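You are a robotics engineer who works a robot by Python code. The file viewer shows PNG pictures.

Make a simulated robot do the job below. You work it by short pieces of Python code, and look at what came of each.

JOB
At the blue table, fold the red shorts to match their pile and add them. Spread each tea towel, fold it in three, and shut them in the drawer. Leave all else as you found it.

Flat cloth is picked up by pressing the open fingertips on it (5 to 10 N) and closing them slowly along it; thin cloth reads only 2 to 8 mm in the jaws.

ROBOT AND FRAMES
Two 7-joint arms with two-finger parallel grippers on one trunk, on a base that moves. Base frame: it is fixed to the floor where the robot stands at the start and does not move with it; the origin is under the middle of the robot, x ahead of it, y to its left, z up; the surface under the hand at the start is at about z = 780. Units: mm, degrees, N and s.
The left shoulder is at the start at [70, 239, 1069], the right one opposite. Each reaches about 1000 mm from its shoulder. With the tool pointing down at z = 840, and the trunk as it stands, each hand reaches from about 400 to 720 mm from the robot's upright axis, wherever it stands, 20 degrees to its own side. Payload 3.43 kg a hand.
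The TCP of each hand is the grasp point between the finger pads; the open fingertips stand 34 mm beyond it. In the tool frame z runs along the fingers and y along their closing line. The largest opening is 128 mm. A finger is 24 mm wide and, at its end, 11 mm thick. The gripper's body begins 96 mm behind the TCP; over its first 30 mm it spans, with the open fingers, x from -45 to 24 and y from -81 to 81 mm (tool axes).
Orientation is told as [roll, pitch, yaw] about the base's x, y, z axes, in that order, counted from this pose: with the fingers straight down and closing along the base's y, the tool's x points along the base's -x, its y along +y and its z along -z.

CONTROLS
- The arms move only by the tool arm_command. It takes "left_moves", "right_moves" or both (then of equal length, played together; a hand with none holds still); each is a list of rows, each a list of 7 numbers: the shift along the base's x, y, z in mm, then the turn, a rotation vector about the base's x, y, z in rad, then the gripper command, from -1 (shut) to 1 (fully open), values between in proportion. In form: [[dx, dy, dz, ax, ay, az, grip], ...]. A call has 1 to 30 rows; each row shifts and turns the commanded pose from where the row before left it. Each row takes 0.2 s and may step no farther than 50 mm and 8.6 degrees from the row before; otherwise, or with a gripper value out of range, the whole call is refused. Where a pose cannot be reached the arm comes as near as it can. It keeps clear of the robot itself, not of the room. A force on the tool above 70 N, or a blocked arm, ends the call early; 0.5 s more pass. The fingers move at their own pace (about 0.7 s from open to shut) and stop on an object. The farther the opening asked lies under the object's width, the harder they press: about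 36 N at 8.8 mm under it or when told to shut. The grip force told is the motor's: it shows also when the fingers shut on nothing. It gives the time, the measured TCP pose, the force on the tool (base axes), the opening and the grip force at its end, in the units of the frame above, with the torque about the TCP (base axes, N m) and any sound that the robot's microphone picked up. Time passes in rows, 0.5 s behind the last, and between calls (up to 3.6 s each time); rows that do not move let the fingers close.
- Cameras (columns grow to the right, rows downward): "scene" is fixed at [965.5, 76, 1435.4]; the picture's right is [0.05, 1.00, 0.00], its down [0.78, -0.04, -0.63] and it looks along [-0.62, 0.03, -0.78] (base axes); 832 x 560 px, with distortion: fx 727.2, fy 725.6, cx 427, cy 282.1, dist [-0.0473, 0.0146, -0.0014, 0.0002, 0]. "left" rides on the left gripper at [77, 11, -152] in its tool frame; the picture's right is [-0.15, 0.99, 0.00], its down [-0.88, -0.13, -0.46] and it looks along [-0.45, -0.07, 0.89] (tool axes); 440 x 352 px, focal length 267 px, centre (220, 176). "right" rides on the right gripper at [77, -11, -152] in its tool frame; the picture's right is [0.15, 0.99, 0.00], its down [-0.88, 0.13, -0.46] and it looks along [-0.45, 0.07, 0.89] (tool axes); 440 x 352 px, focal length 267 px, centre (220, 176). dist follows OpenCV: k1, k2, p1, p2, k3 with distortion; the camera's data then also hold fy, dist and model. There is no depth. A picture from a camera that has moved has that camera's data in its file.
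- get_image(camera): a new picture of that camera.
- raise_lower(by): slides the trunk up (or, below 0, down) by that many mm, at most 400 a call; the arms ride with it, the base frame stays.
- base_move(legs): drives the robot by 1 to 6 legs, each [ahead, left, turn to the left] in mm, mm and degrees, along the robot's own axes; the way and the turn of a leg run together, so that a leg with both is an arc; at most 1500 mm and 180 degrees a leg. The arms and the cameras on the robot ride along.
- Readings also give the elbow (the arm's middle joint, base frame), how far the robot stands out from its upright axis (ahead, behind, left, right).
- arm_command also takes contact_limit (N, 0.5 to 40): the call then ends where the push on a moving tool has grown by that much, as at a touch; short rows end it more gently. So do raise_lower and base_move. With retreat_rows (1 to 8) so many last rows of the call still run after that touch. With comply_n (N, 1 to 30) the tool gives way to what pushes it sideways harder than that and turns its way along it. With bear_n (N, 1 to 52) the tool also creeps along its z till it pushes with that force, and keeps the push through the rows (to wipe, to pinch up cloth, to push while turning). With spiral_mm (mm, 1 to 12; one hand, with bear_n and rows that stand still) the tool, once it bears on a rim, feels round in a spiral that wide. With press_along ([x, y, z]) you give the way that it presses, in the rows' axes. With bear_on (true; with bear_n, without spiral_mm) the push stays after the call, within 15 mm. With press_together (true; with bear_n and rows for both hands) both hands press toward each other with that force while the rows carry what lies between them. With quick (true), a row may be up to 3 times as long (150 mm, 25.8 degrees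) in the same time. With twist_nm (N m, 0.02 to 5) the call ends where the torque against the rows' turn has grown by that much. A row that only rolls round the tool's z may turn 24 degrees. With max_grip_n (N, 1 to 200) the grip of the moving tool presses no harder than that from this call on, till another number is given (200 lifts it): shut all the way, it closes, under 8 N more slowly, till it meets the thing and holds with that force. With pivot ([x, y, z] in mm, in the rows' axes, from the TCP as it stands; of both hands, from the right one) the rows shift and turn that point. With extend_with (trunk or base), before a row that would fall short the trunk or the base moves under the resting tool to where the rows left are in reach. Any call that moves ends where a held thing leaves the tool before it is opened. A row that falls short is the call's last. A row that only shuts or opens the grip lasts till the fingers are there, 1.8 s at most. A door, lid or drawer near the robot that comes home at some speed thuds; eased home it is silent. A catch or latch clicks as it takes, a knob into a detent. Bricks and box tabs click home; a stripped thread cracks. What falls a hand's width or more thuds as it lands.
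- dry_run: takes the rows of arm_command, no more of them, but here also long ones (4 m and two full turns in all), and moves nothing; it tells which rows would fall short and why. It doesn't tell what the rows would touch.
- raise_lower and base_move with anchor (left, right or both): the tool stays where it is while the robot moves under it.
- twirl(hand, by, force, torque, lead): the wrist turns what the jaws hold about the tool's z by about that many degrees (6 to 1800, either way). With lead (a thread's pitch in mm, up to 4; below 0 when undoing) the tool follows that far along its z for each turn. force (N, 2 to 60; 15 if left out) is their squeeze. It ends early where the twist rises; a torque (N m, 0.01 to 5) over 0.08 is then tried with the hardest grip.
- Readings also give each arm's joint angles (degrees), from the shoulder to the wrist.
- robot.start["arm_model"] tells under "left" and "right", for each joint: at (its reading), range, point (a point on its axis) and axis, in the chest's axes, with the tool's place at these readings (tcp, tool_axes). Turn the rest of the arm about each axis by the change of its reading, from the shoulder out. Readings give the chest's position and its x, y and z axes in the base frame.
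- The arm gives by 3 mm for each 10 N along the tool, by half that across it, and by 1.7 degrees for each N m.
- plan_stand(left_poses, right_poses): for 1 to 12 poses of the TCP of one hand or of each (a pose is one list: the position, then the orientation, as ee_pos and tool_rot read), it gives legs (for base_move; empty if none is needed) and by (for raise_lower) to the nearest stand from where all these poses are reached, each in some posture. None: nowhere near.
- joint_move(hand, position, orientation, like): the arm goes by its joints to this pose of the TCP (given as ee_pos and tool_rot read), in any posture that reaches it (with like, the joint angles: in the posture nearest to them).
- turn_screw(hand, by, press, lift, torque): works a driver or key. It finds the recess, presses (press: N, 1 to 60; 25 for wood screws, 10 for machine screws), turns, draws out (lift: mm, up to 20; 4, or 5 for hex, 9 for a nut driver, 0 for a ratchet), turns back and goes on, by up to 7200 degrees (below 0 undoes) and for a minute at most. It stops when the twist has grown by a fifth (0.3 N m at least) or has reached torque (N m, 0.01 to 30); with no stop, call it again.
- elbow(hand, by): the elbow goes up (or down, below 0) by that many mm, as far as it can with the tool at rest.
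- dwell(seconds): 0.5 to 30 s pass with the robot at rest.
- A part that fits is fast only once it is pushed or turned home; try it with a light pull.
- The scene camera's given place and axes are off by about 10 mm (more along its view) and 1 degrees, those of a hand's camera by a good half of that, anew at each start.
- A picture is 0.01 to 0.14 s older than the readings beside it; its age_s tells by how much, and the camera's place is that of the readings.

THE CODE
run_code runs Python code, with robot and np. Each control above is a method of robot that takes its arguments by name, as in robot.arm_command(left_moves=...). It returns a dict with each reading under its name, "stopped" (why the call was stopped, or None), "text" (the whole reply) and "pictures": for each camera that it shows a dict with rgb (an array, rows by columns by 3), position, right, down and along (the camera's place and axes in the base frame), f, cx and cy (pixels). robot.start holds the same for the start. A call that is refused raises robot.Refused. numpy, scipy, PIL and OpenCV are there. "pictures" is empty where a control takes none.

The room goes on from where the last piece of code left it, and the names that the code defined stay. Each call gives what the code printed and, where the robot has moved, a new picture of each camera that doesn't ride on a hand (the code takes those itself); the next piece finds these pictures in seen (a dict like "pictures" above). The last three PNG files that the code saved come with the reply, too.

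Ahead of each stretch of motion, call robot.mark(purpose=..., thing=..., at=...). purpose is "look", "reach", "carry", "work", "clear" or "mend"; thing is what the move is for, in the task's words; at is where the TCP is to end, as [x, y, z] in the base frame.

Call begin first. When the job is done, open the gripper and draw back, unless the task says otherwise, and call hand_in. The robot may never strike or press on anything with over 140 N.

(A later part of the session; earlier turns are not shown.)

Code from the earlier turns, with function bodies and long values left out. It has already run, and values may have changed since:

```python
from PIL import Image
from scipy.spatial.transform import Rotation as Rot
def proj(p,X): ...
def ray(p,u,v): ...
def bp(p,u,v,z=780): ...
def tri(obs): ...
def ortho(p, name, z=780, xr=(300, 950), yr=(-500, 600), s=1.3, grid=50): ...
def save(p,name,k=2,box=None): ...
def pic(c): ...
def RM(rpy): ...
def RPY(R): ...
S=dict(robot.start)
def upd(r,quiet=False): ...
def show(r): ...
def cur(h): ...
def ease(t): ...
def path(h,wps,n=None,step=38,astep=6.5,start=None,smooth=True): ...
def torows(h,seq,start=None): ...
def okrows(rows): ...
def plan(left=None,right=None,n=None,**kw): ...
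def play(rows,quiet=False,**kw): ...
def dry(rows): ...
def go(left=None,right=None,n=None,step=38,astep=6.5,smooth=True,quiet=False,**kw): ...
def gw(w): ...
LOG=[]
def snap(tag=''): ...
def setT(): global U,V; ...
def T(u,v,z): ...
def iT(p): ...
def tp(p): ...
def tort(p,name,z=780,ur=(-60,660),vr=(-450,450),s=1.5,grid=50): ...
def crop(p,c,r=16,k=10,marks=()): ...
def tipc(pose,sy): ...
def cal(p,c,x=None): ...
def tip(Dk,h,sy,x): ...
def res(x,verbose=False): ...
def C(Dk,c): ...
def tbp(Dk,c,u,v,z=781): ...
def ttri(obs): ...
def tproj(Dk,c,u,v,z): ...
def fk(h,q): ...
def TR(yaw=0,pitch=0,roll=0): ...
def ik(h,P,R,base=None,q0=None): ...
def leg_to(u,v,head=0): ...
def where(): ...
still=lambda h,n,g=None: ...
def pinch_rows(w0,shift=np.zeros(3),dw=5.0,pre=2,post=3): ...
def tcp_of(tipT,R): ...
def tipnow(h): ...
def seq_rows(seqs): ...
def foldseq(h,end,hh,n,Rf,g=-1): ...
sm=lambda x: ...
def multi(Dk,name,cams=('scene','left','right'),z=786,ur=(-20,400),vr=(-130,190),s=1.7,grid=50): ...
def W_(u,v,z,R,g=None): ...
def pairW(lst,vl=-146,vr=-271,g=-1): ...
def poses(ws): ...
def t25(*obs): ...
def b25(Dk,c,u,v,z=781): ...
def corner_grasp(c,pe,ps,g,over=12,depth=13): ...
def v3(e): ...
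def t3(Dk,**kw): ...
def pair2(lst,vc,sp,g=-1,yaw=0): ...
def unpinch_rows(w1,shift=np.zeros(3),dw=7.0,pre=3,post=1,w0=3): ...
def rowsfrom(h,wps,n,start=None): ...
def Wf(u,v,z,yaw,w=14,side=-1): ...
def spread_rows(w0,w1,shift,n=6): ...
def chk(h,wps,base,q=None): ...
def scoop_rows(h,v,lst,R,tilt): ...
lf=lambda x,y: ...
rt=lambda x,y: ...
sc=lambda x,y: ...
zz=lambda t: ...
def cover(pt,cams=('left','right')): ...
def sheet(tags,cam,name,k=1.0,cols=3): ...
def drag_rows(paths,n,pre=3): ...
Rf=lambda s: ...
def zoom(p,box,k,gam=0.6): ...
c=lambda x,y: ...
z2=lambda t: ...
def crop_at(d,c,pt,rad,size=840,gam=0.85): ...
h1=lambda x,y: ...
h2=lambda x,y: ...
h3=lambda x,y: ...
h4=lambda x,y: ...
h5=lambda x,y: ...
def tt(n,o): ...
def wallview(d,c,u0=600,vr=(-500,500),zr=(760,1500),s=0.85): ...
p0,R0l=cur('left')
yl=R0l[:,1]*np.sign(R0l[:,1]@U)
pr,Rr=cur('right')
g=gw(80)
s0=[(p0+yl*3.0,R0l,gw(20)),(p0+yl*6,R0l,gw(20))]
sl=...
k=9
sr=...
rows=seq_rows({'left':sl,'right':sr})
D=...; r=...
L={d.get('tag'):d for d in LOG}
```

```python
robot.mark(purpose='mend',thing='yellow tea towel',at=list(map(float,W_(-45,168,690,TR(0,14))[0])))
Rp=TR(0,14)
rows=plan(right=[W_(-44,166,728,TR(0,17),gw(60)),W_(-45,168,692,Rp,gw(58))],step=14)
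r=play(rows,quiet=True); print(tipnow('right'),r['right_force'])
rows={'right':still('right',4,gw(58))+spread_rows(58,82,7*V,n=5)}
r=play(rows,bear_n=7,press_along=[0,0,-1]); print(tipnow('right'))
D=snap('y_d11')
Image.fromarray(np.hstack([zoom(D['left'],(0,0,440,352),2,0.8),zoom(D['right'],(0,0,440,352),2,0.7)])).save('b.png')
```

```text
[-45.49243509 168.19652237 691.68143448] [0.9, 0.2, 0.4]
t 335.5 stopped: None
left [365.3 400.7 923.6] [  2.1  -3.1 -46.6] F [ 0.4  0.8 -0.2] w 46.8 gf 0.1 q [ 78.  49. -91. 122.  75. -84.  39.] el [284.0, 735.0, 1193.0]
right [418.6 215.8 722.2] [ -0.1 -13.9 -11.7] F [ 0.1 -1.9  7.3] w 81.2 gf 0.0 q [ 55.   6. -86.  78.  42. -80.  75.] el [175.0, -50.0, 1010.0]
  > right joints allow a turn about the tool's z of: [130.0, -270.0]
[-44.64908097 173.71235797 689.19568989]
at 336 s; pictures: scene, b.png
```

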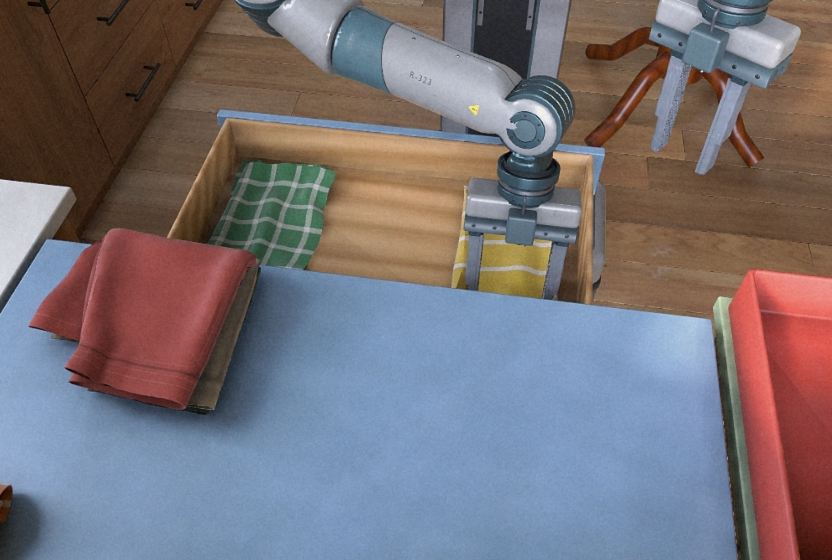

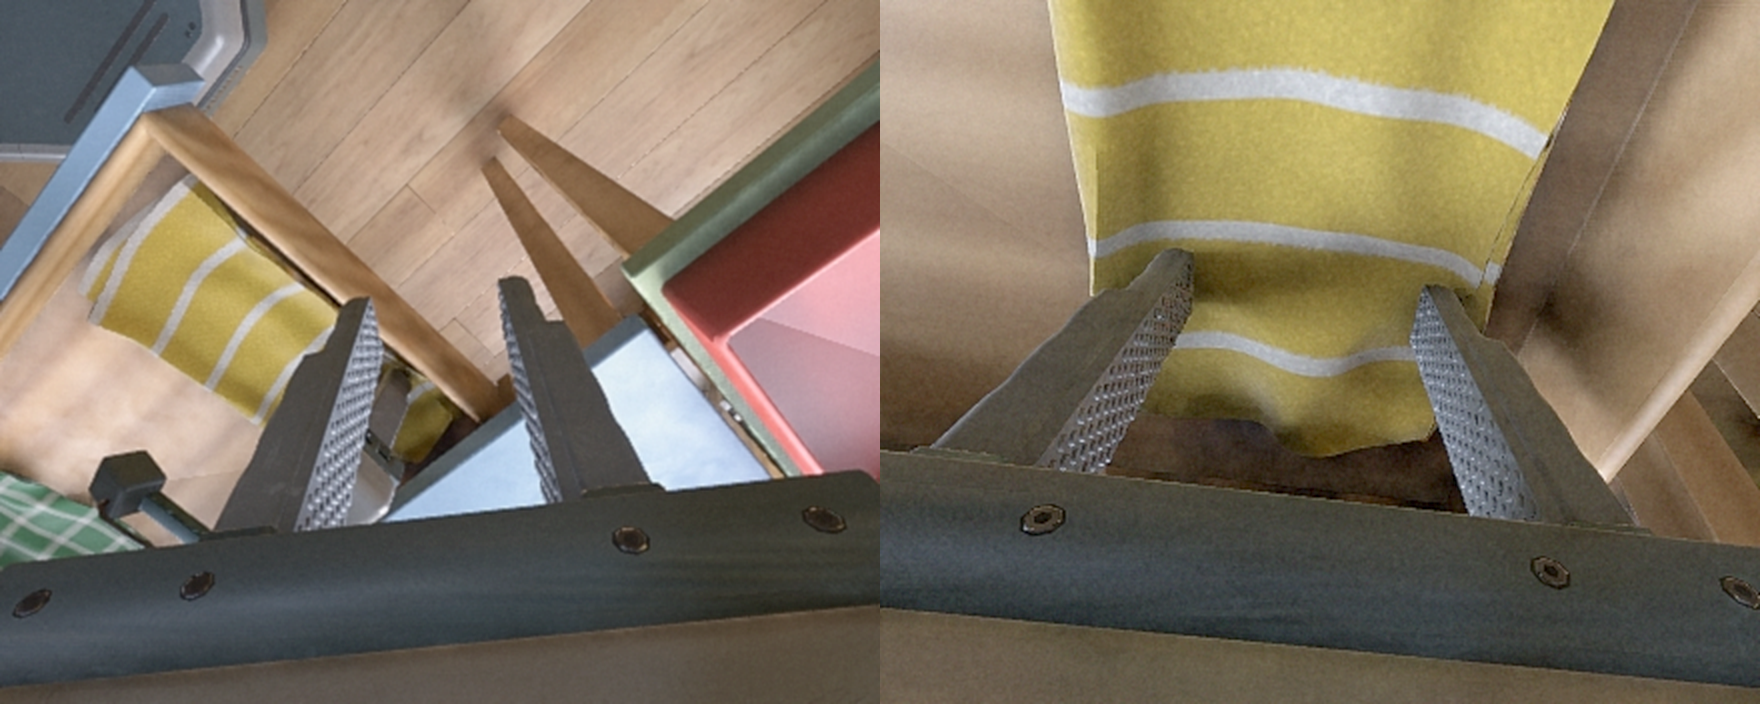

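```python
for base in [(-305,-100,1254),(-305,-100,1200)]:
    print(base)
    q=chk('right',[W_(455,-225,905,TR(-67)),W_(478,-222,783,TR(-67)),W_(440,-260,930,TR(0)),W_(400,-300,950,TR(60)),W_(400,-200,1240,TR(90,45)),W_(500,-80,1220,TR(90,55)),W_(60,-80,800,TR(90,10))],base)
    q=chk('left',[W_(400,29,905,TR(0)),W_(530,-185,783,TR(-90)),W_(480,-120,783,TR(-90)),W_(400,60,1240,TR(-90,45)),W_(500,180,1220,TR(-90,55)),W_(60,180,800,TR(-90,10))],base)
```

```text
(-305, -100, 1254)
right [ 455. -225.  905.] 0.0 [72, 12, -62, 56, 62, -99, 104] [170, -403, 1138] wrist rel [ 760. -125.  -79.]
right [ 478. -222.  783.] 0.0 [68, 4, -65, 32, 59, -83, 92] [165, -338, 1109] wrist rel [ 783. -122. -201.]
right [ 440. -260.  930.] 0.0 [75, 19, -68, 64, 70, -98, 40] [165, -453, 1162] wrist rel [ 745. -160.  -54.]
right [ 400. -300.  950.] 0.0 [76, 28, -71, 77, 76, -99, -14] [144, -517, 1174] wrist rel [ 705. -200.  -34.]
right [ 400. -200. 1240.] 0.0 [96, 27, -69, 109, 58, -101, -18] [152, -510, 1308] wrist rel [ 514. -100.  177.]
right [ 500.  -80. 1220.] 0.0 [94, 12, -77, 90, 41, -89, -17] [185, -395, 1294] wrist rel [584.  20. 121.]
right [ 60. -80. 800.] 0.0 [57, 12, -94, 127, 48, -105, 21] [116, -399, 1020] wrist rel [ 318.   20. -188.]
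left [400.  29. 905.] 0.0 [81, 22, -86, 74, 82, -88, 51] [165, 271, 1193] wrist rel [705. 129. -79.]
left [ 530. -185.  783.] 72.5 [73, -18, -74, 10, 66, -70, -62] [145, -23, 1149] wrist rel [ 835.  -85. -201.]
left [ 480. -120.  783.] 17.9 [72, -15, -70, 10, 63, -75, -65] [152, -2, 1144] wrist rel [ 785.  -20. -201.]
left [ 400.   60. 1240.] 0.0 [84, 30, -52, 112, 51, -109, -29] [145, 330, 1237] wrist rel [514. 160. 177.]
left [ 500.  180. 1220.] 0.0 [77, 42, -51, 103, 43, -85, -44] [94, 404, 1201] wrist rel [584. 280. 121.]
left [ 60. 180. 800.] 9.5 [72, 61, -113, 141, 44, -74, 0] [-20, 499, 1172] wrist rel [ 318.  280. -188.]
(-305, -100, 1200)
right [ 455. -225.  905.] 0.0 [76, 13, -61, 57, 63, -103, 105] [176, -405, 1111] wrist rel [ 760. -125.  -25.]
right [ 478. -222.  783.] 0.0 [70, 7, -64, 40, 60, -90, 96] [170, -361, 1071] wrist rel [ 783. -122. -147.]
right [ 440. -260.  930.] 0.0 [79, 19, -66, 64, 71, -103, 41] [170, -453, 1133] wrist rel [ 745. -160.    0.]
right [ 400. -300.  950.] 0.0 [80, 28, -68, 77, 77, -104, -14] [150, -514, 1144] wrist rel [ 705. -200.   20.]
right [ 400. -200. 1240.] 0.0 [100, 26, -66, 105, 61, -103, -21] [151, -499, 1284] wrist rel [ 514. -100.  231.]
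right [ 500.  -80. 1220.] 0.0 [98, 10, -75, 86, 44, -91, -21] [182, -387, 1271] wrist rel [584.  20. 175.]
right [ 60. -80. 800.] 0.0 [62, 11, -90, 131, 56, -108, 25] [139, -387, 1002] wrist rel [ 318.   20. -134.]
left [400.  29. 905.] 0.0 [85, 23, -85, 75, 85, -92, 52] [167, 274, 1169] wrist rel [705. 129. -25.]
left [ 530. -185.  783.] 63.2 [77, -18, -74, 10, 67, -74, -62] [150, -25, 1122] wrist rel [ 835.  -85. -147.]
left [ 480. -120.  783.] 8.3 [77, -15, -71, 10, 66, -80, -65] [158, -4, 1119] wrist rel [ 785.  -20. -147.]
left [ 400.   60. 1240.] 0.0 [91, 29, -53, 108, 56, -110, -30] [147, 325, 1231] wrist rel [514. 160. 231.]
left [ 500.  180. 1220.] 0.0 [84, 41, -53, 100, 47, -88, -45] [103, 399, 1187] wrist rel [584. 280. 175.]
left [ 60. 180. 800.] 33.3 [105, 52, -144, 141, 54, -57, 8] [39, 462, 1252] wrist rel [ 318.  280. -134.]
at 336 s; pictures: none, as the robot has not moved
```

```python
robot.mark(purpose='reach',thing='orange tea towel',at=list(map(float,W_(478,-222,783,TR(-67))[0])))
rows=plan(left=[W_(-60,310,900,TR(-18),gw(30)),W_(46,240,905,TR(0),gw(14))],
          right=[W_(-48,174,712,TR(0,13),gw(82)),W_(-52,145,810,TR(-10,5),gw(70)),W_(10,60,885,TR(-40),gw(55)),W_(95,-14,905,TR(-67),gw(48))],step=34)
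r=dry(rows)
if 'every row' in r['text']:
    r=play(rows,quiet=True); print(r['stopped']); D1=snap('y_done')
    r=robot.base_move(legs=[leg_to(-310,-100,0)]); upd(r); where(); print(tipnow('left'),tipnow('right'))
    D=snap('o_hi')
    save(D1['scene'],'a.png',3,box=(180,60,640,400))
    Image.fromarray(np.hstack([zoom(D['left'],(0,0,440,352),2,0.9),zoom(D['right'],(0,0,440,352),2,0.9)])).save('b.png')
    multi(D,'c.png',cams=('left','right'),z=786,ur=(280,640),vr=(-420,-100),s=2.6)
```

```text
13 rows: every row is in reach
None
t 342.7 stopped: None
left [826.2 -21.6 939. ] [  0.1   0.1 -11.9] F [ 0.5  0.5 -0.3] w 14.8 gf 0.1 q [ 82.  23. -88.  76.  83. -87.  53.] el [650.0, 271.0, 1200.0]
right [ 821.2 -278.5  936. ] [  0.    0.1 -79. ] F [0.1 0.6 0.6] w 47.6 gf 0.0 q [  70.   14.  -60.   61.   61. -101.  106.] el [506.0, -406.0, 1128.0]
base [-314.4 -101.3] -0.3 chest z 1253.6 ('left', array([394.5,  24. , 939. ]), 'el', array([ 163.,  275., 1200.])) ('right', array([ 441.7, -228.6,  936. ]), 'el', array([ 159., -417., 1128.]))
[394.39696598  24.01985342 905.00010357] [ 441.63314156 -228.56122657  902.00005178]
at 343 s; pictures: scene, a.png, b.png, c.png
```

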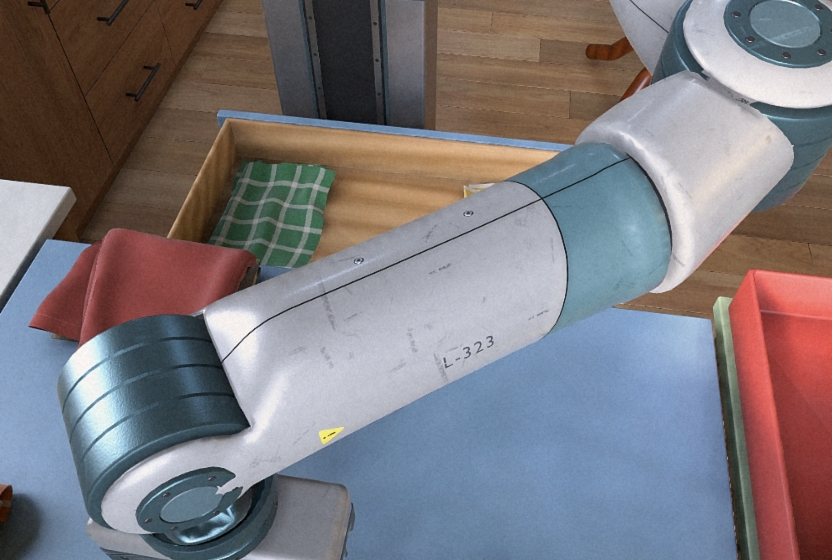

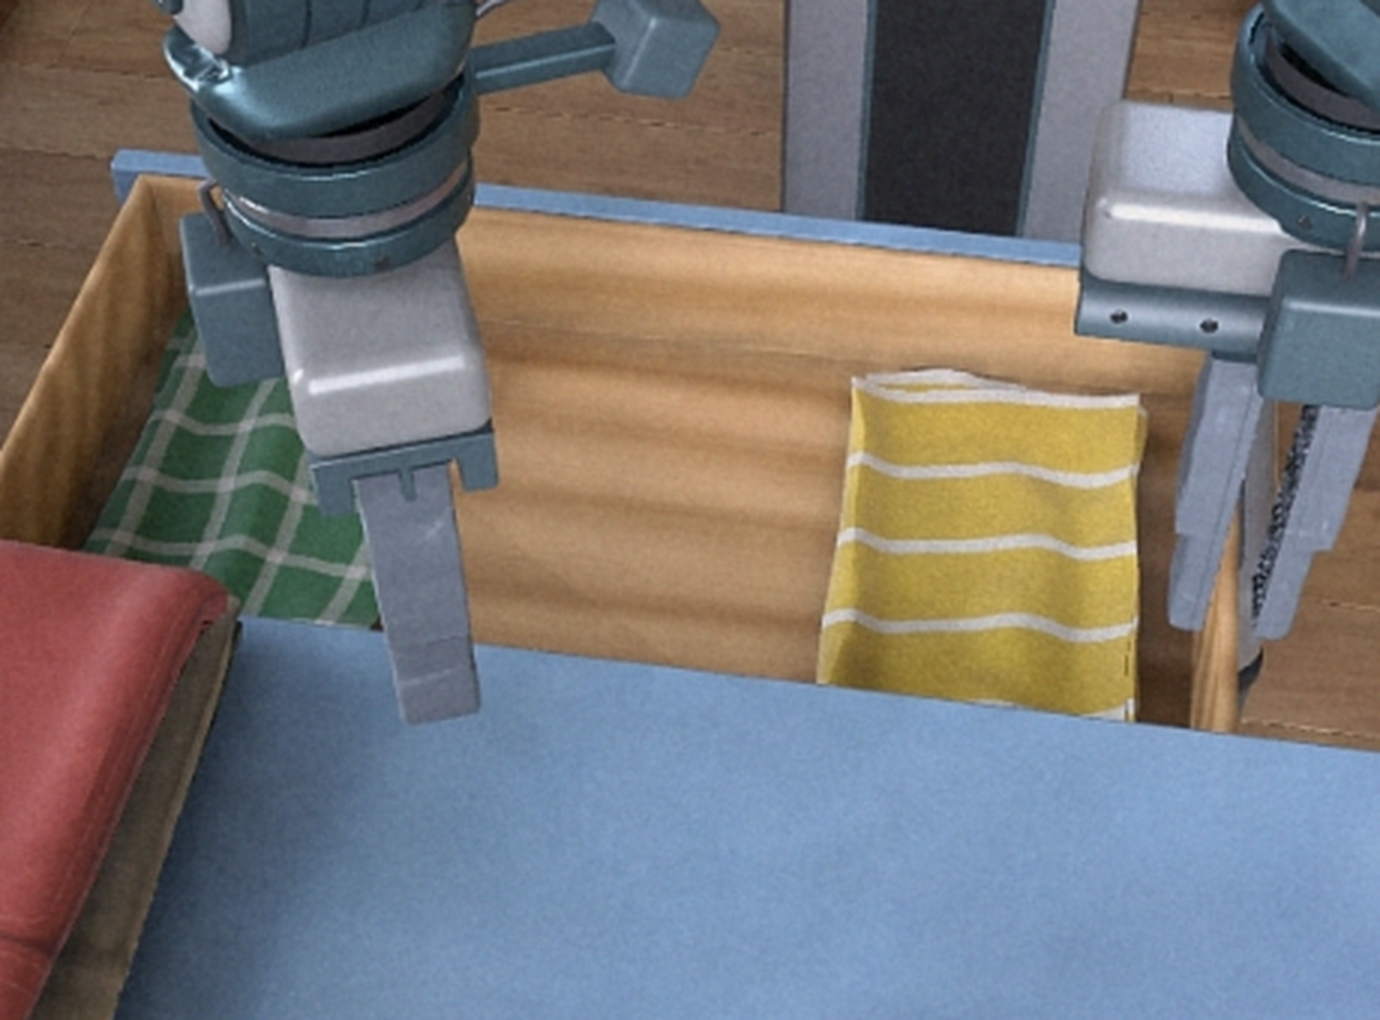

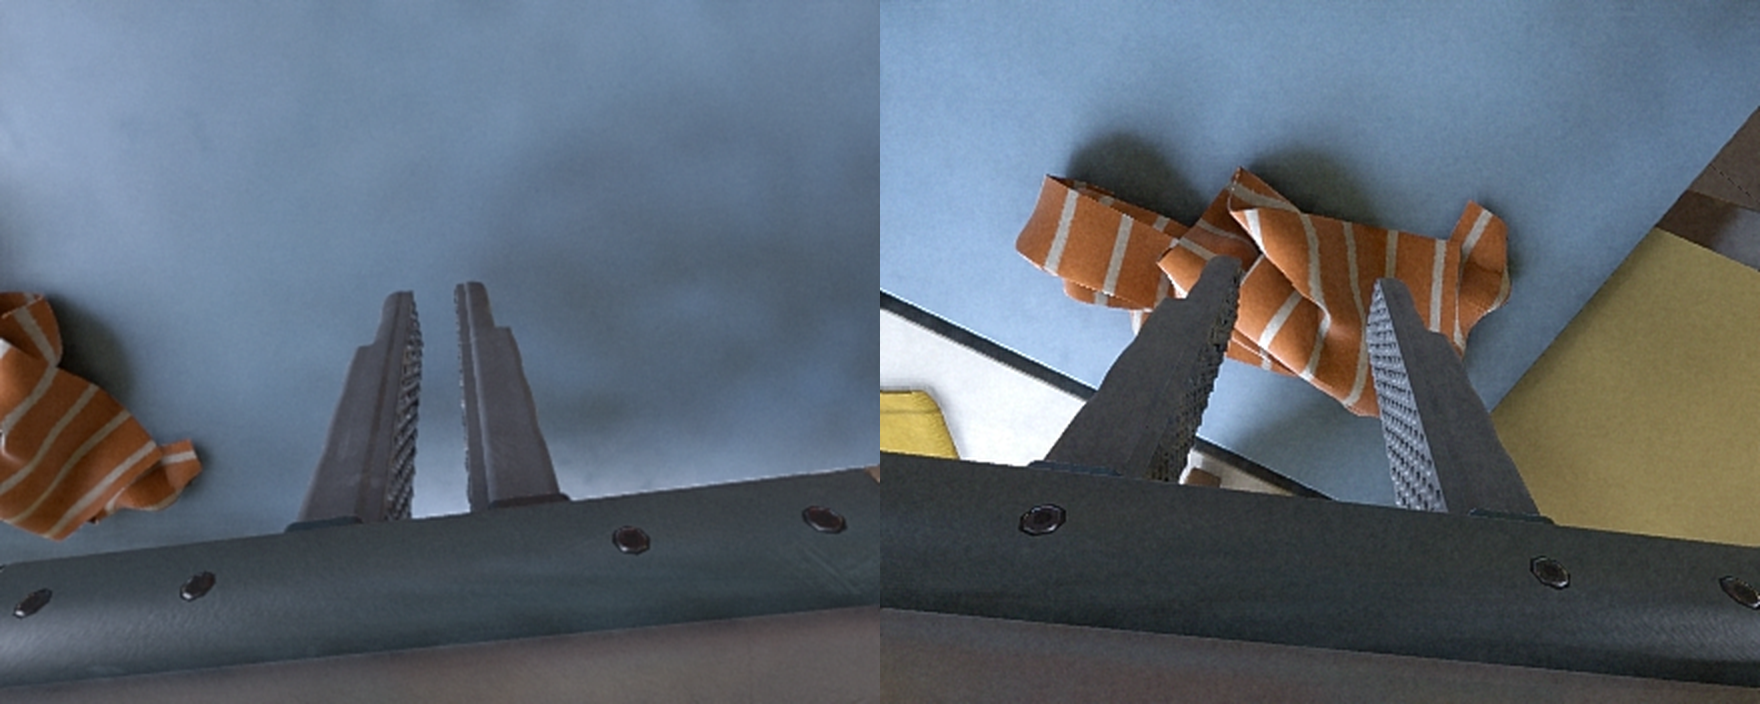

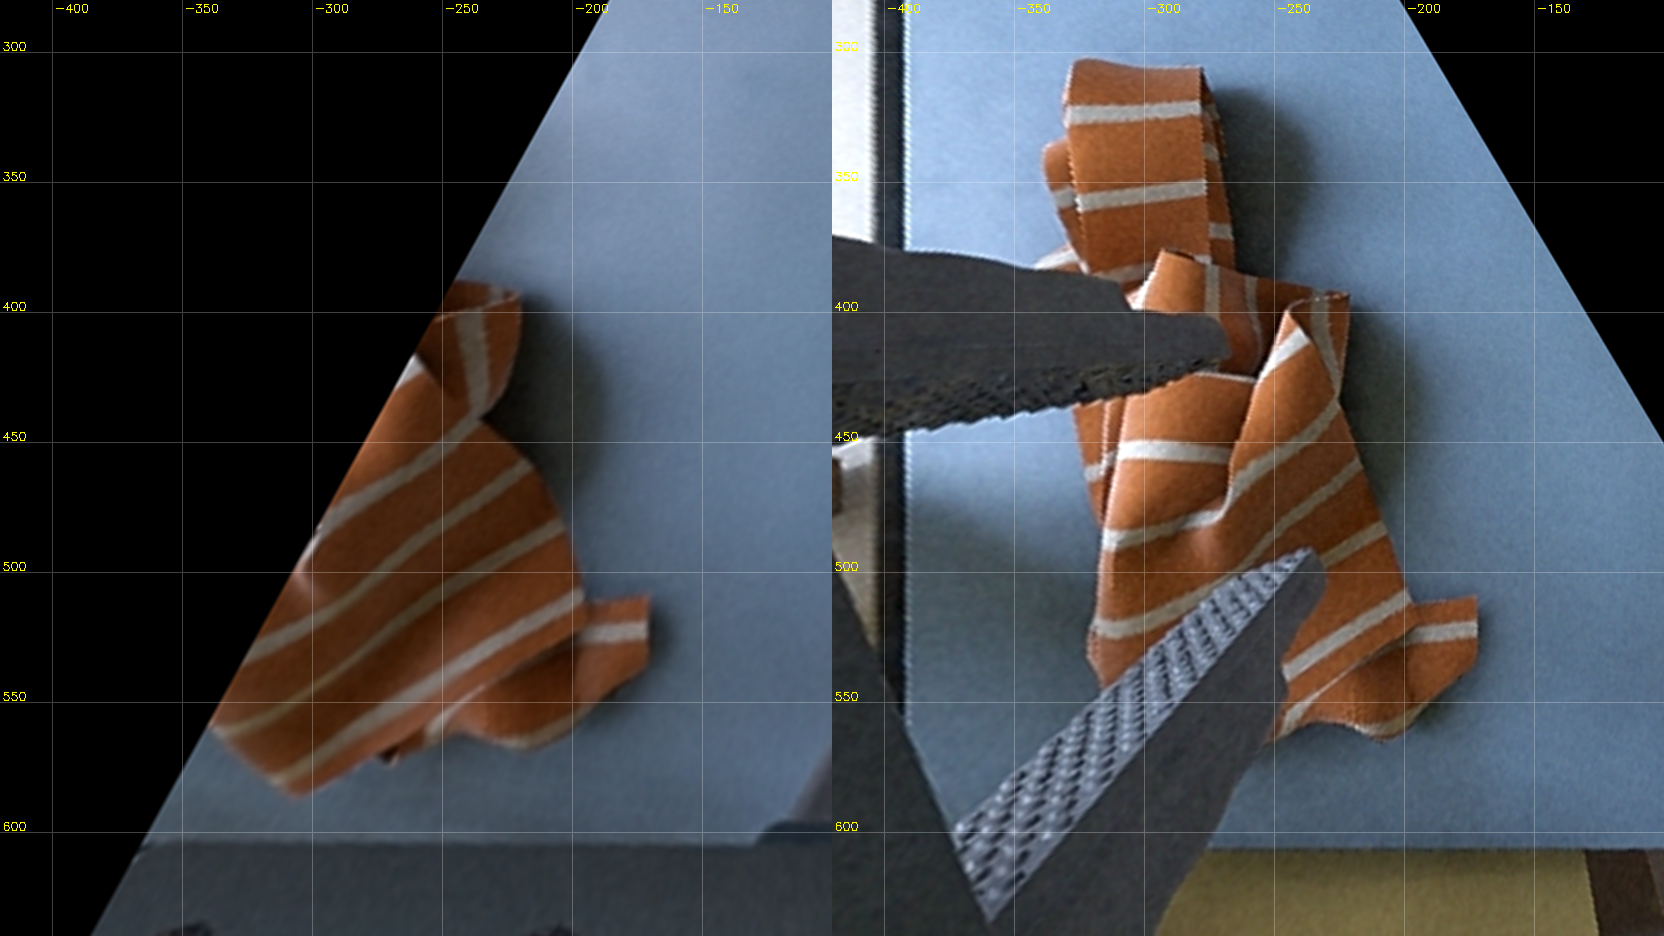

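```python
c,yaw,e1=corner_grasp((519,-195),(456,-216),(560,-262),46,over=18,depth=10); print(c,yaw,e1)
RA=TR(yaw); g=gw(46)
rows=plan(right=[W_(c[0]-4,c[1],850,RA,g),W_(c[0],c[1],812,RA,g)],step=20)
r=dry(rows)
if 'every row' in r['text']:
    r=play(rows); print(tipnow('right'))
    D=snap('o_hover')
    Image.fromarray(zoom(D['right'],(0,0,440,300),3.5,0.85)).save('b.png')
    multi(D,'c.png',cams=('left','right'),z=785,ur=(380,600),vr=(-320,-140),s=4.5,grid=25)
```

```text
[ 485.5 -216.7] -71.6 [-0.9486833  -0.31622777]
6 rows: every row is in reach
t 345.2 stopped: None
left [825.7 -21.  939.5] [  0.1   0.  -11.9] F [0.6 0.5 0. ] w 14.8 gf 0.0 q [ 82.  23. -88.  76.  83. -87.  53.] el [649.0, 271.0, 1200.0]
right [ 866.1 -276.1  846.2] [  0.    0.  -83.3] F [1.  0.3 0.9] w 47.6 gf 0.1 q [ 70.   3. -61.  33.  56. -87.  97.] el [528.0, -327.0, 1122.0]
  > right joints allow a turn about the tool's z of: [80.0, -270.0]
[ 485.13645637 -217.16068674  812.2       ]
at 345 s; pictures: scene, b.png, c.png
```

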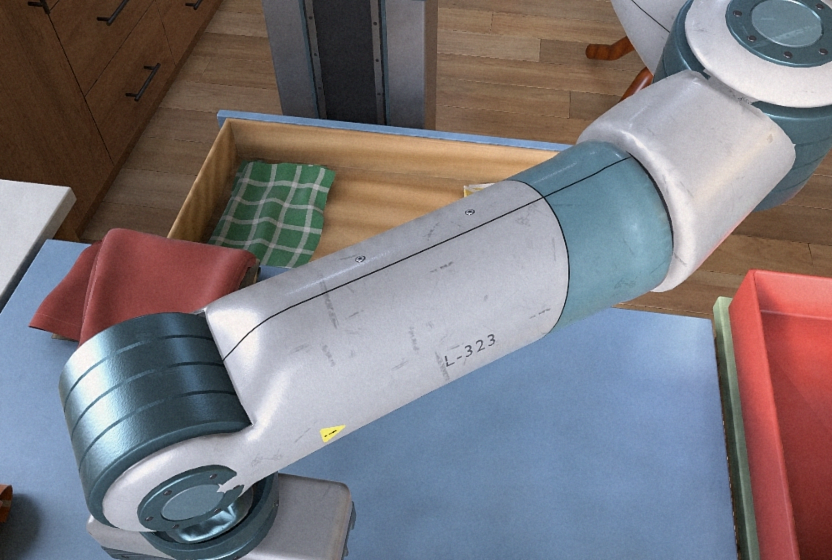

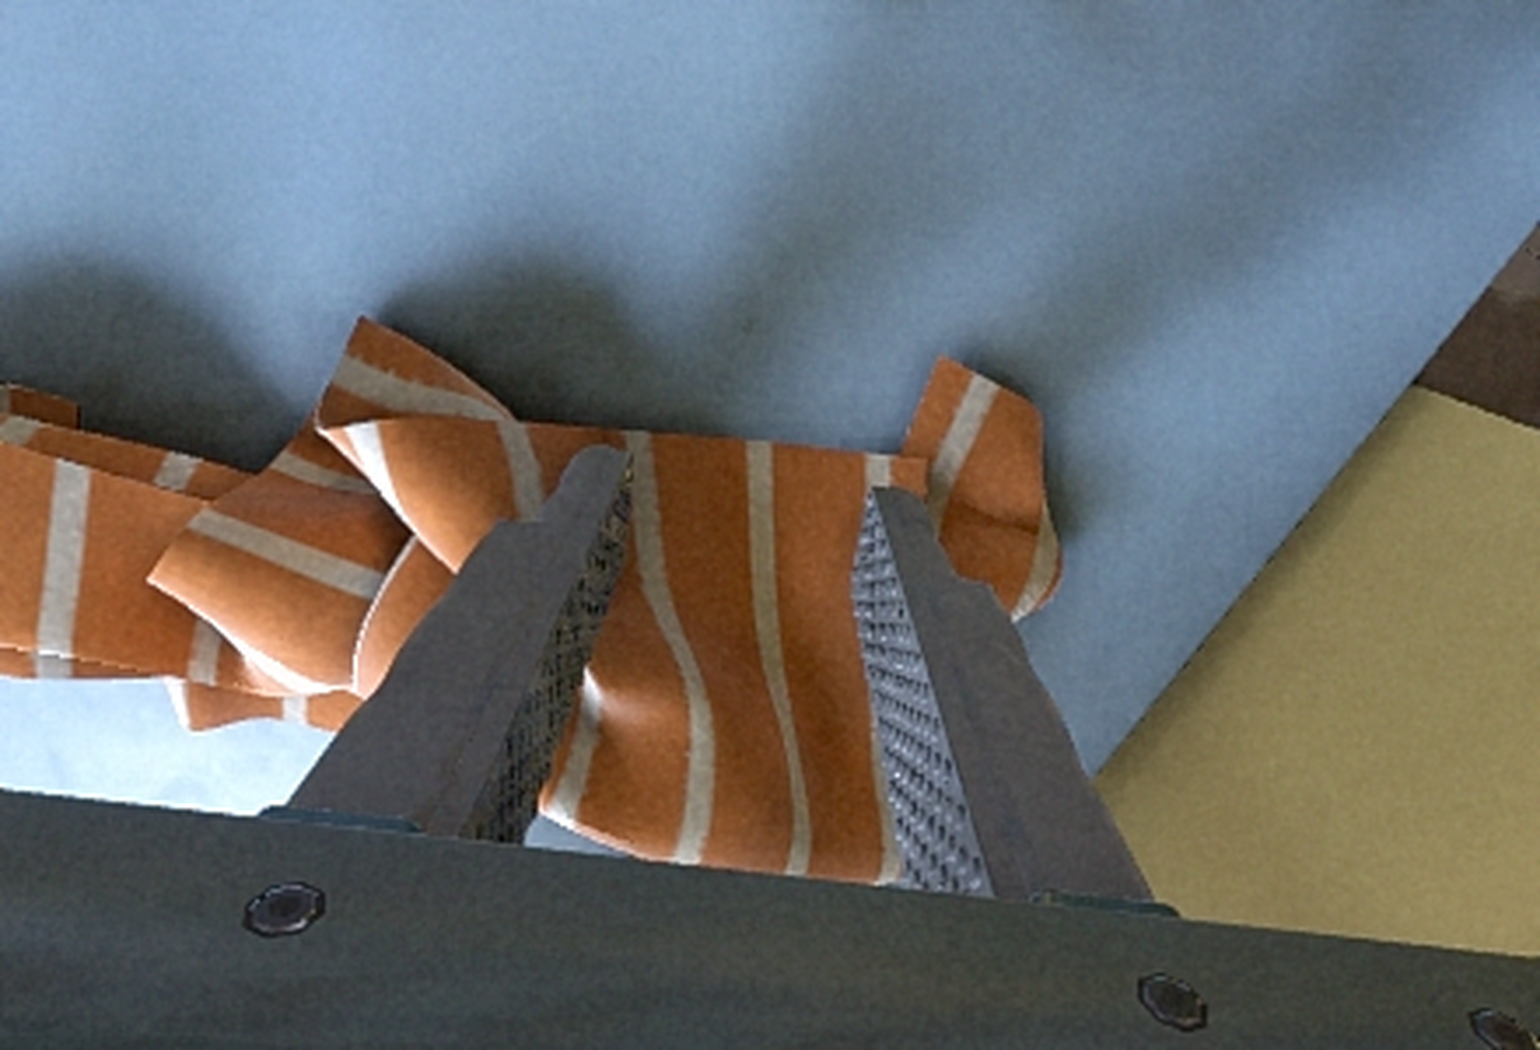

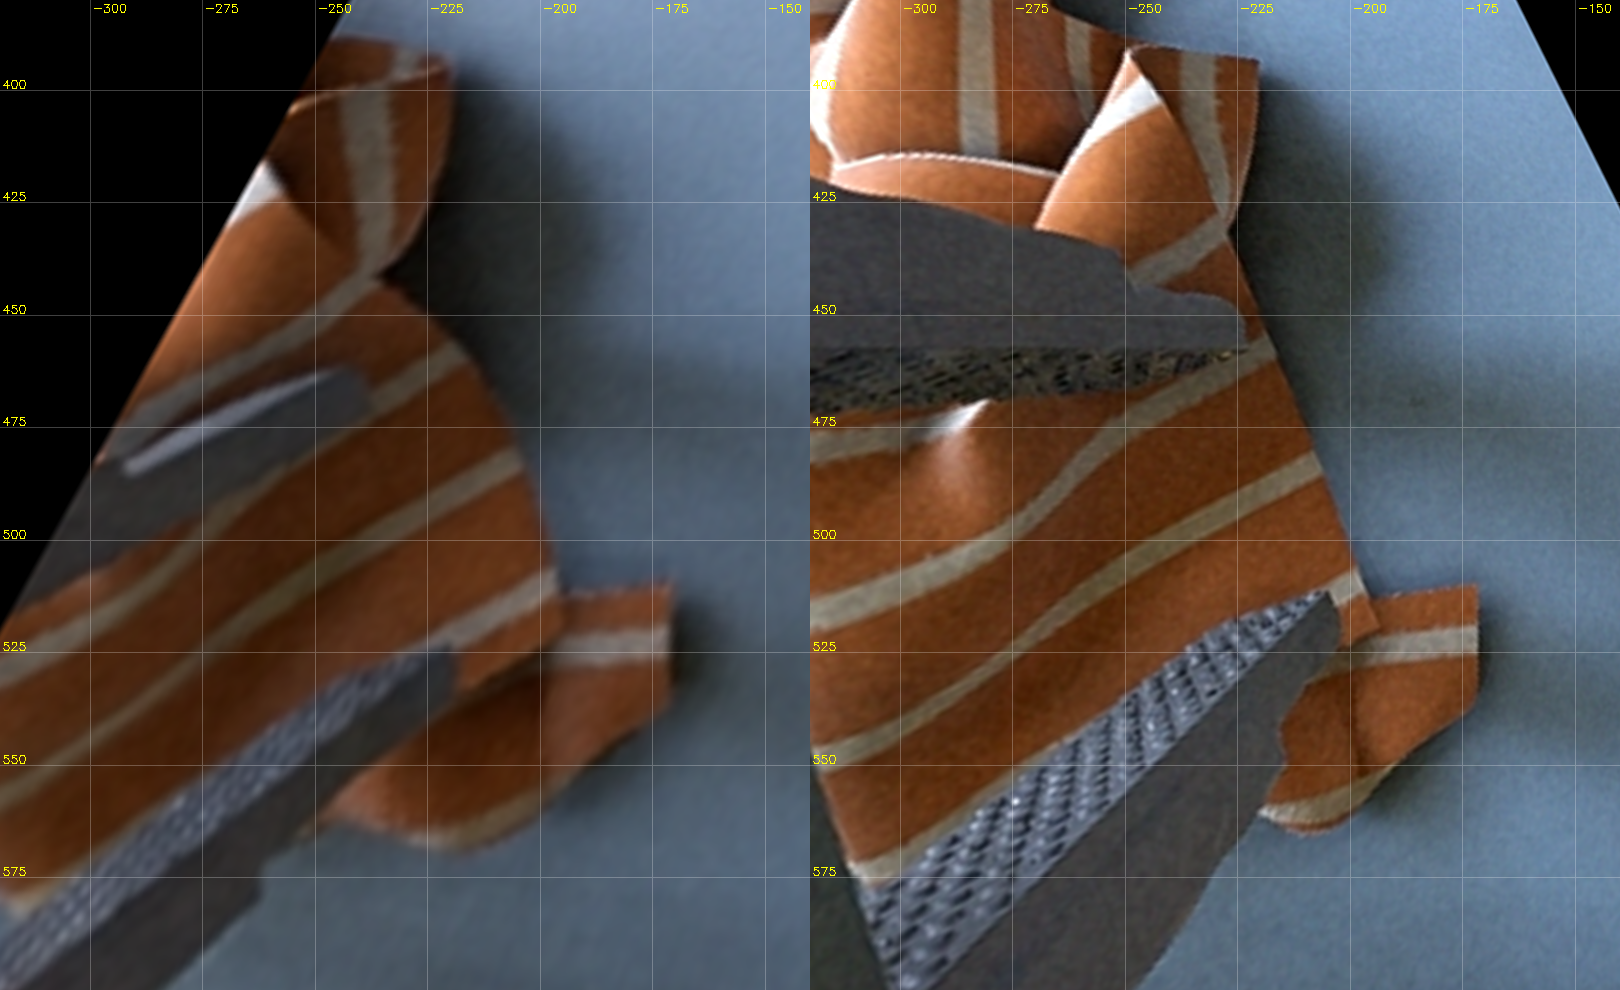

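```python
rows=plan(right=[W_(485,-217.5,798,RA,g),W_(485,-217.5,784,RA,g)],step=8)
r=dry(rows)
if 'every row' in r['text']:
    r=play(rows); print(tipnow('right'))
    pr=pinch_rows(46,pre=3)
    r=play({'right':pr},bear_n=7); print(tipnow('right'))
    D=snap('o_pinch')
    Image.fromarray(zoom(D['right'],(0,0,440,300),3.5,0.85)).save('b.png')
    Image.fromarray(zoom(D['left'],(0,120,160,300),5,0.7)).save('a.png')
```

```text
4 rows: every row is in reach
t 347.7 stopped: None
left [825.7 -20.5 939.5] [  0.1   0.  -11.9] F [ 0.8  0.5 -0.1] w 14.8 gf 0.1 q [ 82.  23. -88.  76.  83. -87.  53.] el [649.0, 271.0, 1200.0]
right [ 866.8 -275.7  818.1] [  0.   -0.1 -83.4] F [0.6 0.5 1.3] w 44.5 gf 0.0 q [ 69.   0. -61.  26.  55. -83.  94.] el [530.0, -307.0, 1117.0]
  > right joints allow a turn about the tool's z of: [80.0, -260.0]
[ 485.75943009 -216.68338653  784.10005178]
t 351.0 stopped: None
left [825.4 -20.5 939.8] [  0.1   0.  -11.9] F [ 0.8  0.4 -0.1] w 14.8 gf 0.1 q [ 82.  23. -88.  76.  83. -87.  53.] el [649.0, 271.0, 1200.0]
right [ 868.4 -275.5  817.1] [  0.2  -0.4 -83.1] F [2.  0.6 7.6] w 0.0 gf 28.0 q [ 70.  -0. -61.  24.  55. -82.  93.] el [531.0, -301.0, 1120.0]
  > right joints allow a turn about the tool's z of: [80.0, -260.0]
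[ 487.45518827 -216.29385114  783.10103569]
at 351 s; pictures: scene, b.png, a.png
```

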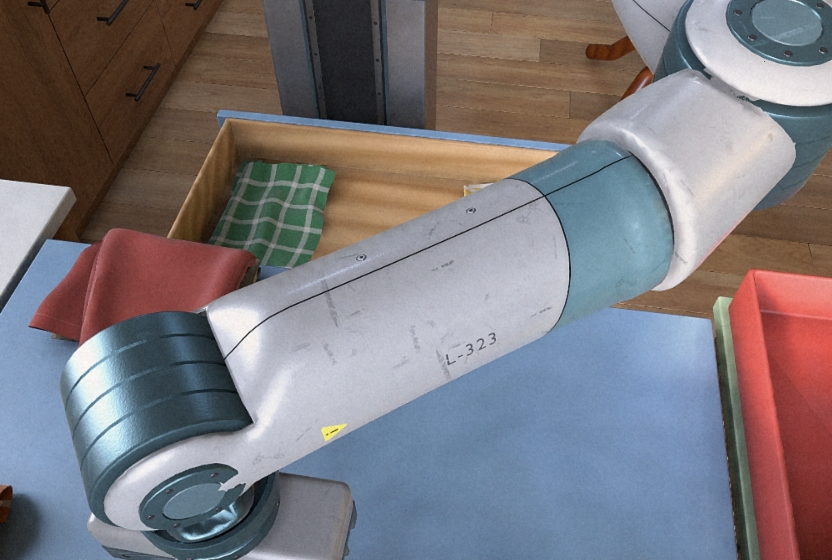

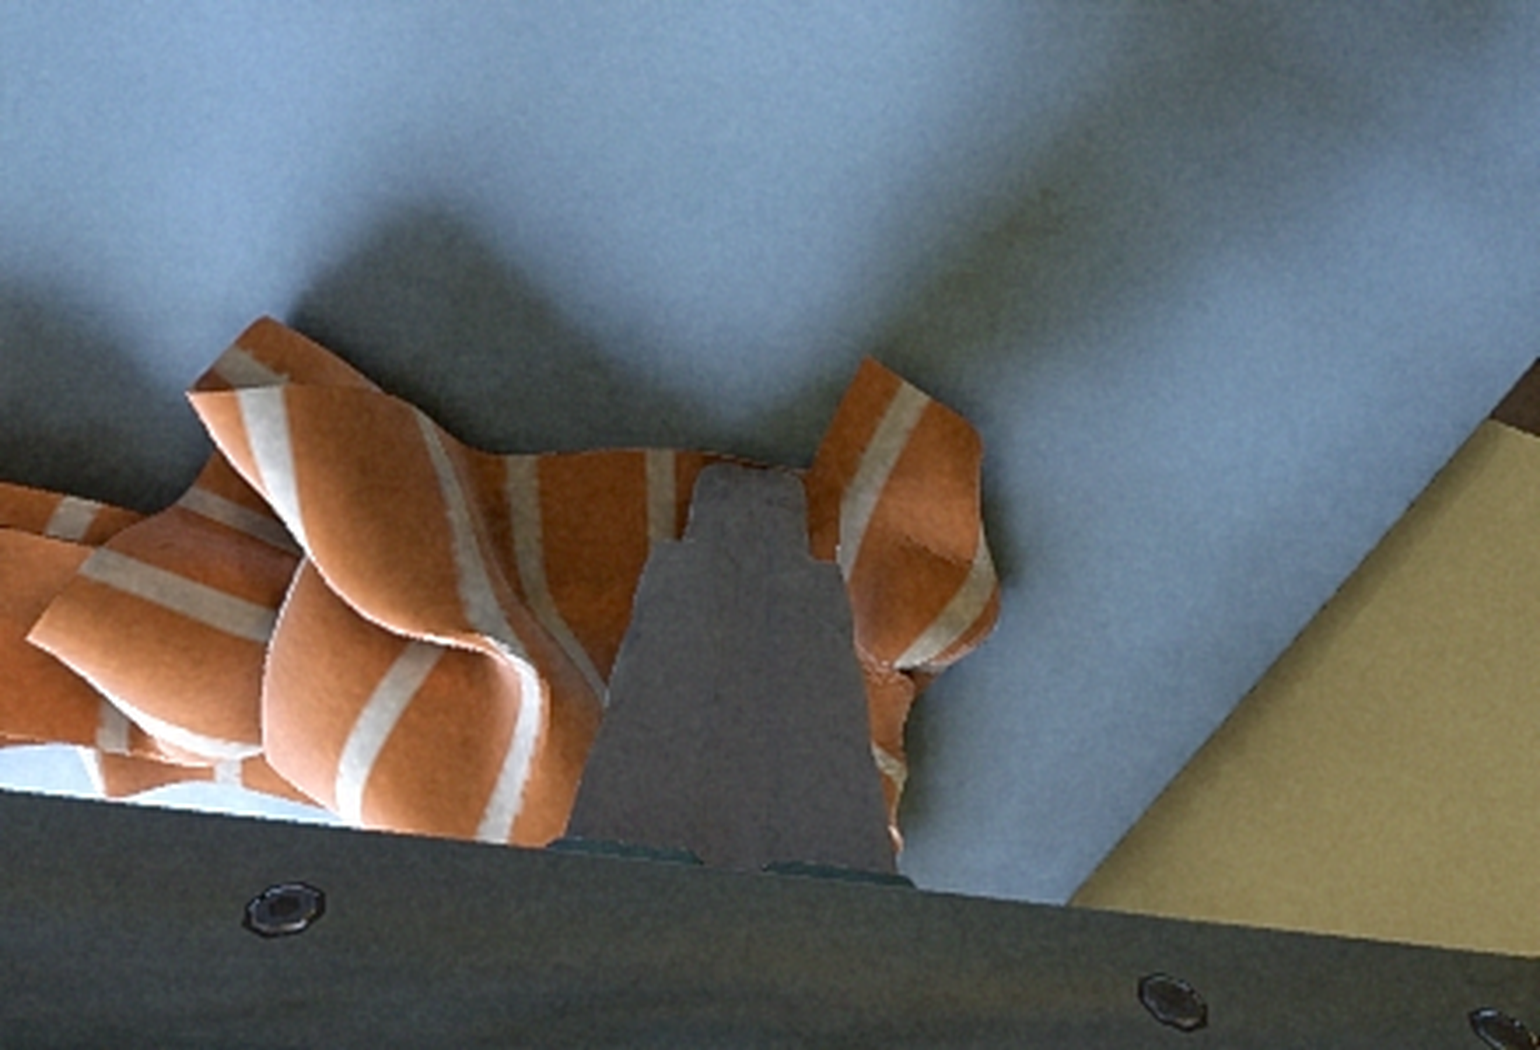

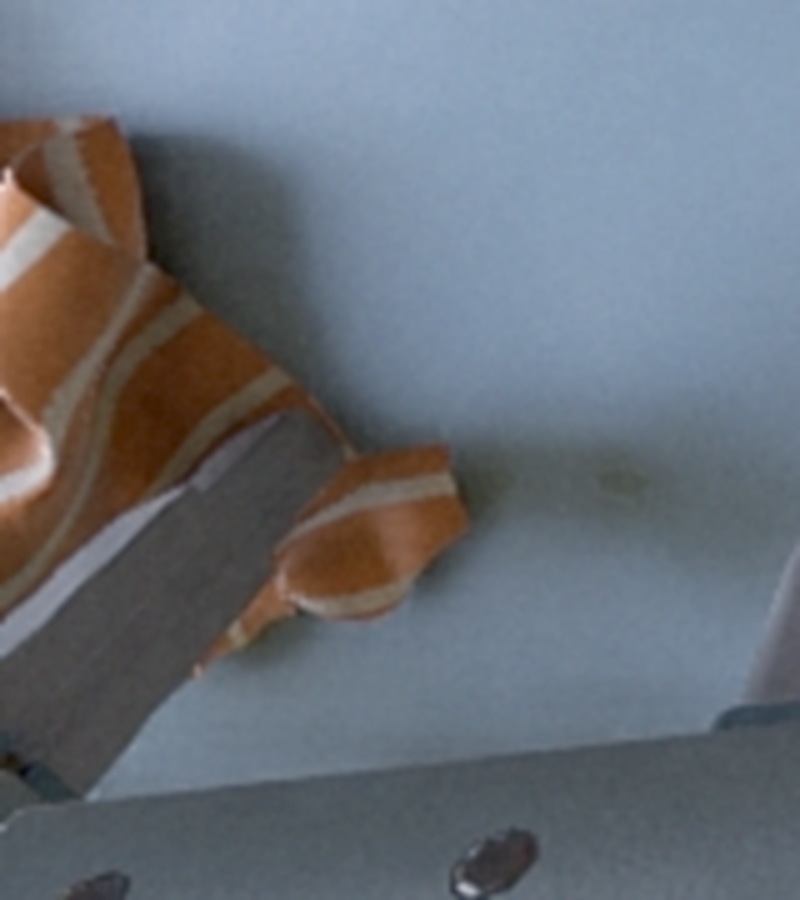

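```python
robot.mark(purpose='mend',thing='orange tea towel',at=list(map(float,W_(466,-223.5,783,RA)[0])))
E1=v3(e1); a_=np.cross([0,0,1.],E1)
RA2=Rot.from_rotvec(np.radians(1.5)*a_).as_matrix()@RA
t=tipnow('right'); c2=t[:2]+e1*23
rows=plan(right=[W_(t[0],t[1],803,RA,-1),W_(c2[0],c2[1],816,RA2,g),W_(c2[0],c2[1],812,RA2,g)],n=6)
r=play(rows,quiet=True); print(r['text']); tq0=np.array(r['right_torque']); f0=np.array(r['right_force'])
D=snap('o_hover2'); Image.fromarray(zoom(D['right'],(0,0,440,300),3.5,0.85)).save('a.png')
rows=plan(right=[W_(c2[0],c2[1],784,RA2,g)],n=4)
r=play(rows,quiet=True)
r=play({'right':still('right',4,g)},bear_n=8)
dq=np.array(r['right_torque'])-tq0; df=np.array(r['right_force'])-f0
print(tipnow('right'),dq,df,'offset mm',-(dq@a_+0.034*0*(df@E1))/df[2]*1000, 'corr', -( dq@a_ - np.cross([0,0,-0.034],df)@a_)/df[2]*1000)
D=snap('o_press2'); Image.fromarray(zoom(D['right'],(0,0,440,300),3.5,0.85)).save('b.png')
```

```text
clock: 353.3
left_ee_pos: [825.8, -21.0, 939.5]
left_tool_rot: [0.1, 0.0, -11.9]
left_force: [0.4, 0.3, -0.4]
left_moment: [-0.05, 0.08, 0.0]
left_gripper_width: 14.8
left_gripper_force: 0.0
left_joint angles: [82.3, 23.1, -88.2, 76.3, 83.1, -87.1, 53.4]
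left_elbow: [650.0, 271.0, 1200.0]
right_ee_pos: [841.7, -279.6, 842.8]
right_tool_rot: [1.3, 0.3, -83.5]
right_force: [0.6, 0.0, 0.9]
right_moment: [-0.01, 0.11, 0.0]
right_gripper_width: 46.3
right_gripper_force: 0.1
right_joint angles: [65.4, 9.2, -59.3, 48.5, 54.6, -90.2, 103.5]
right_elbow: [505.0, -371.0, 1091.0]
right joints allow a turn about the tool's z of: [70.0, -280.0]
trunk travel left (down, up): [-734.0, 206.0]
robot x, y, heading: [106.7, -0.5, -12.0]
stands out: [840.0, 300.0, 450.0, 370.0]
chest position: [114.6, -0.8, 1253.7]
chest axes: [[0.978, -0.2083, -0.0053], [0.2083, 0.9781, -0.0003], [0.0053, -0.0008, 1.0]]
Traceback (most recent call last):
  File "code131", line 7, in <module>
    r=play(rows,quiet=True); print(r['text']); tq0=np.array(r['right_torque']); f0=np.array(r['right_force'])
                                                            ~^^^^^^^^^^^^^^^^
KeyError: 'right_torque'
at 353 s; pictures: scene
```

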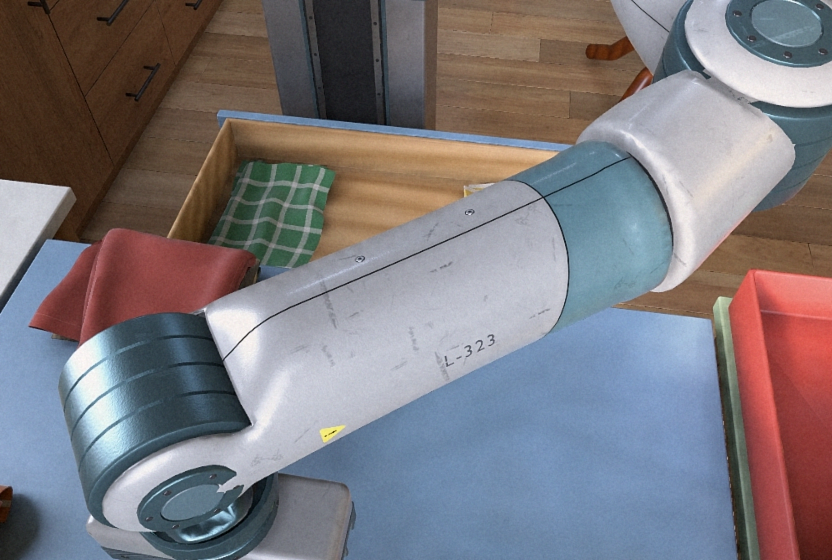

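```python
tq0=np.array(S['right_moment']); f0=np.array(S['right_force']); print(tipnow('right'))
D=snap('o_hover2'); Image.fromarray(zoom(D['right'],(0,0,440,300),3.5,0.85)).save('a.png')
tort(C(D,'right'),'c.png',z=785,ur=(360,600),vr=(-320,-140),s=4.5,grid=25)
```

```text
[ 462.63036622 -225.12597788  808.80921723]
at 353 s; pictures: a.png, c.png
```

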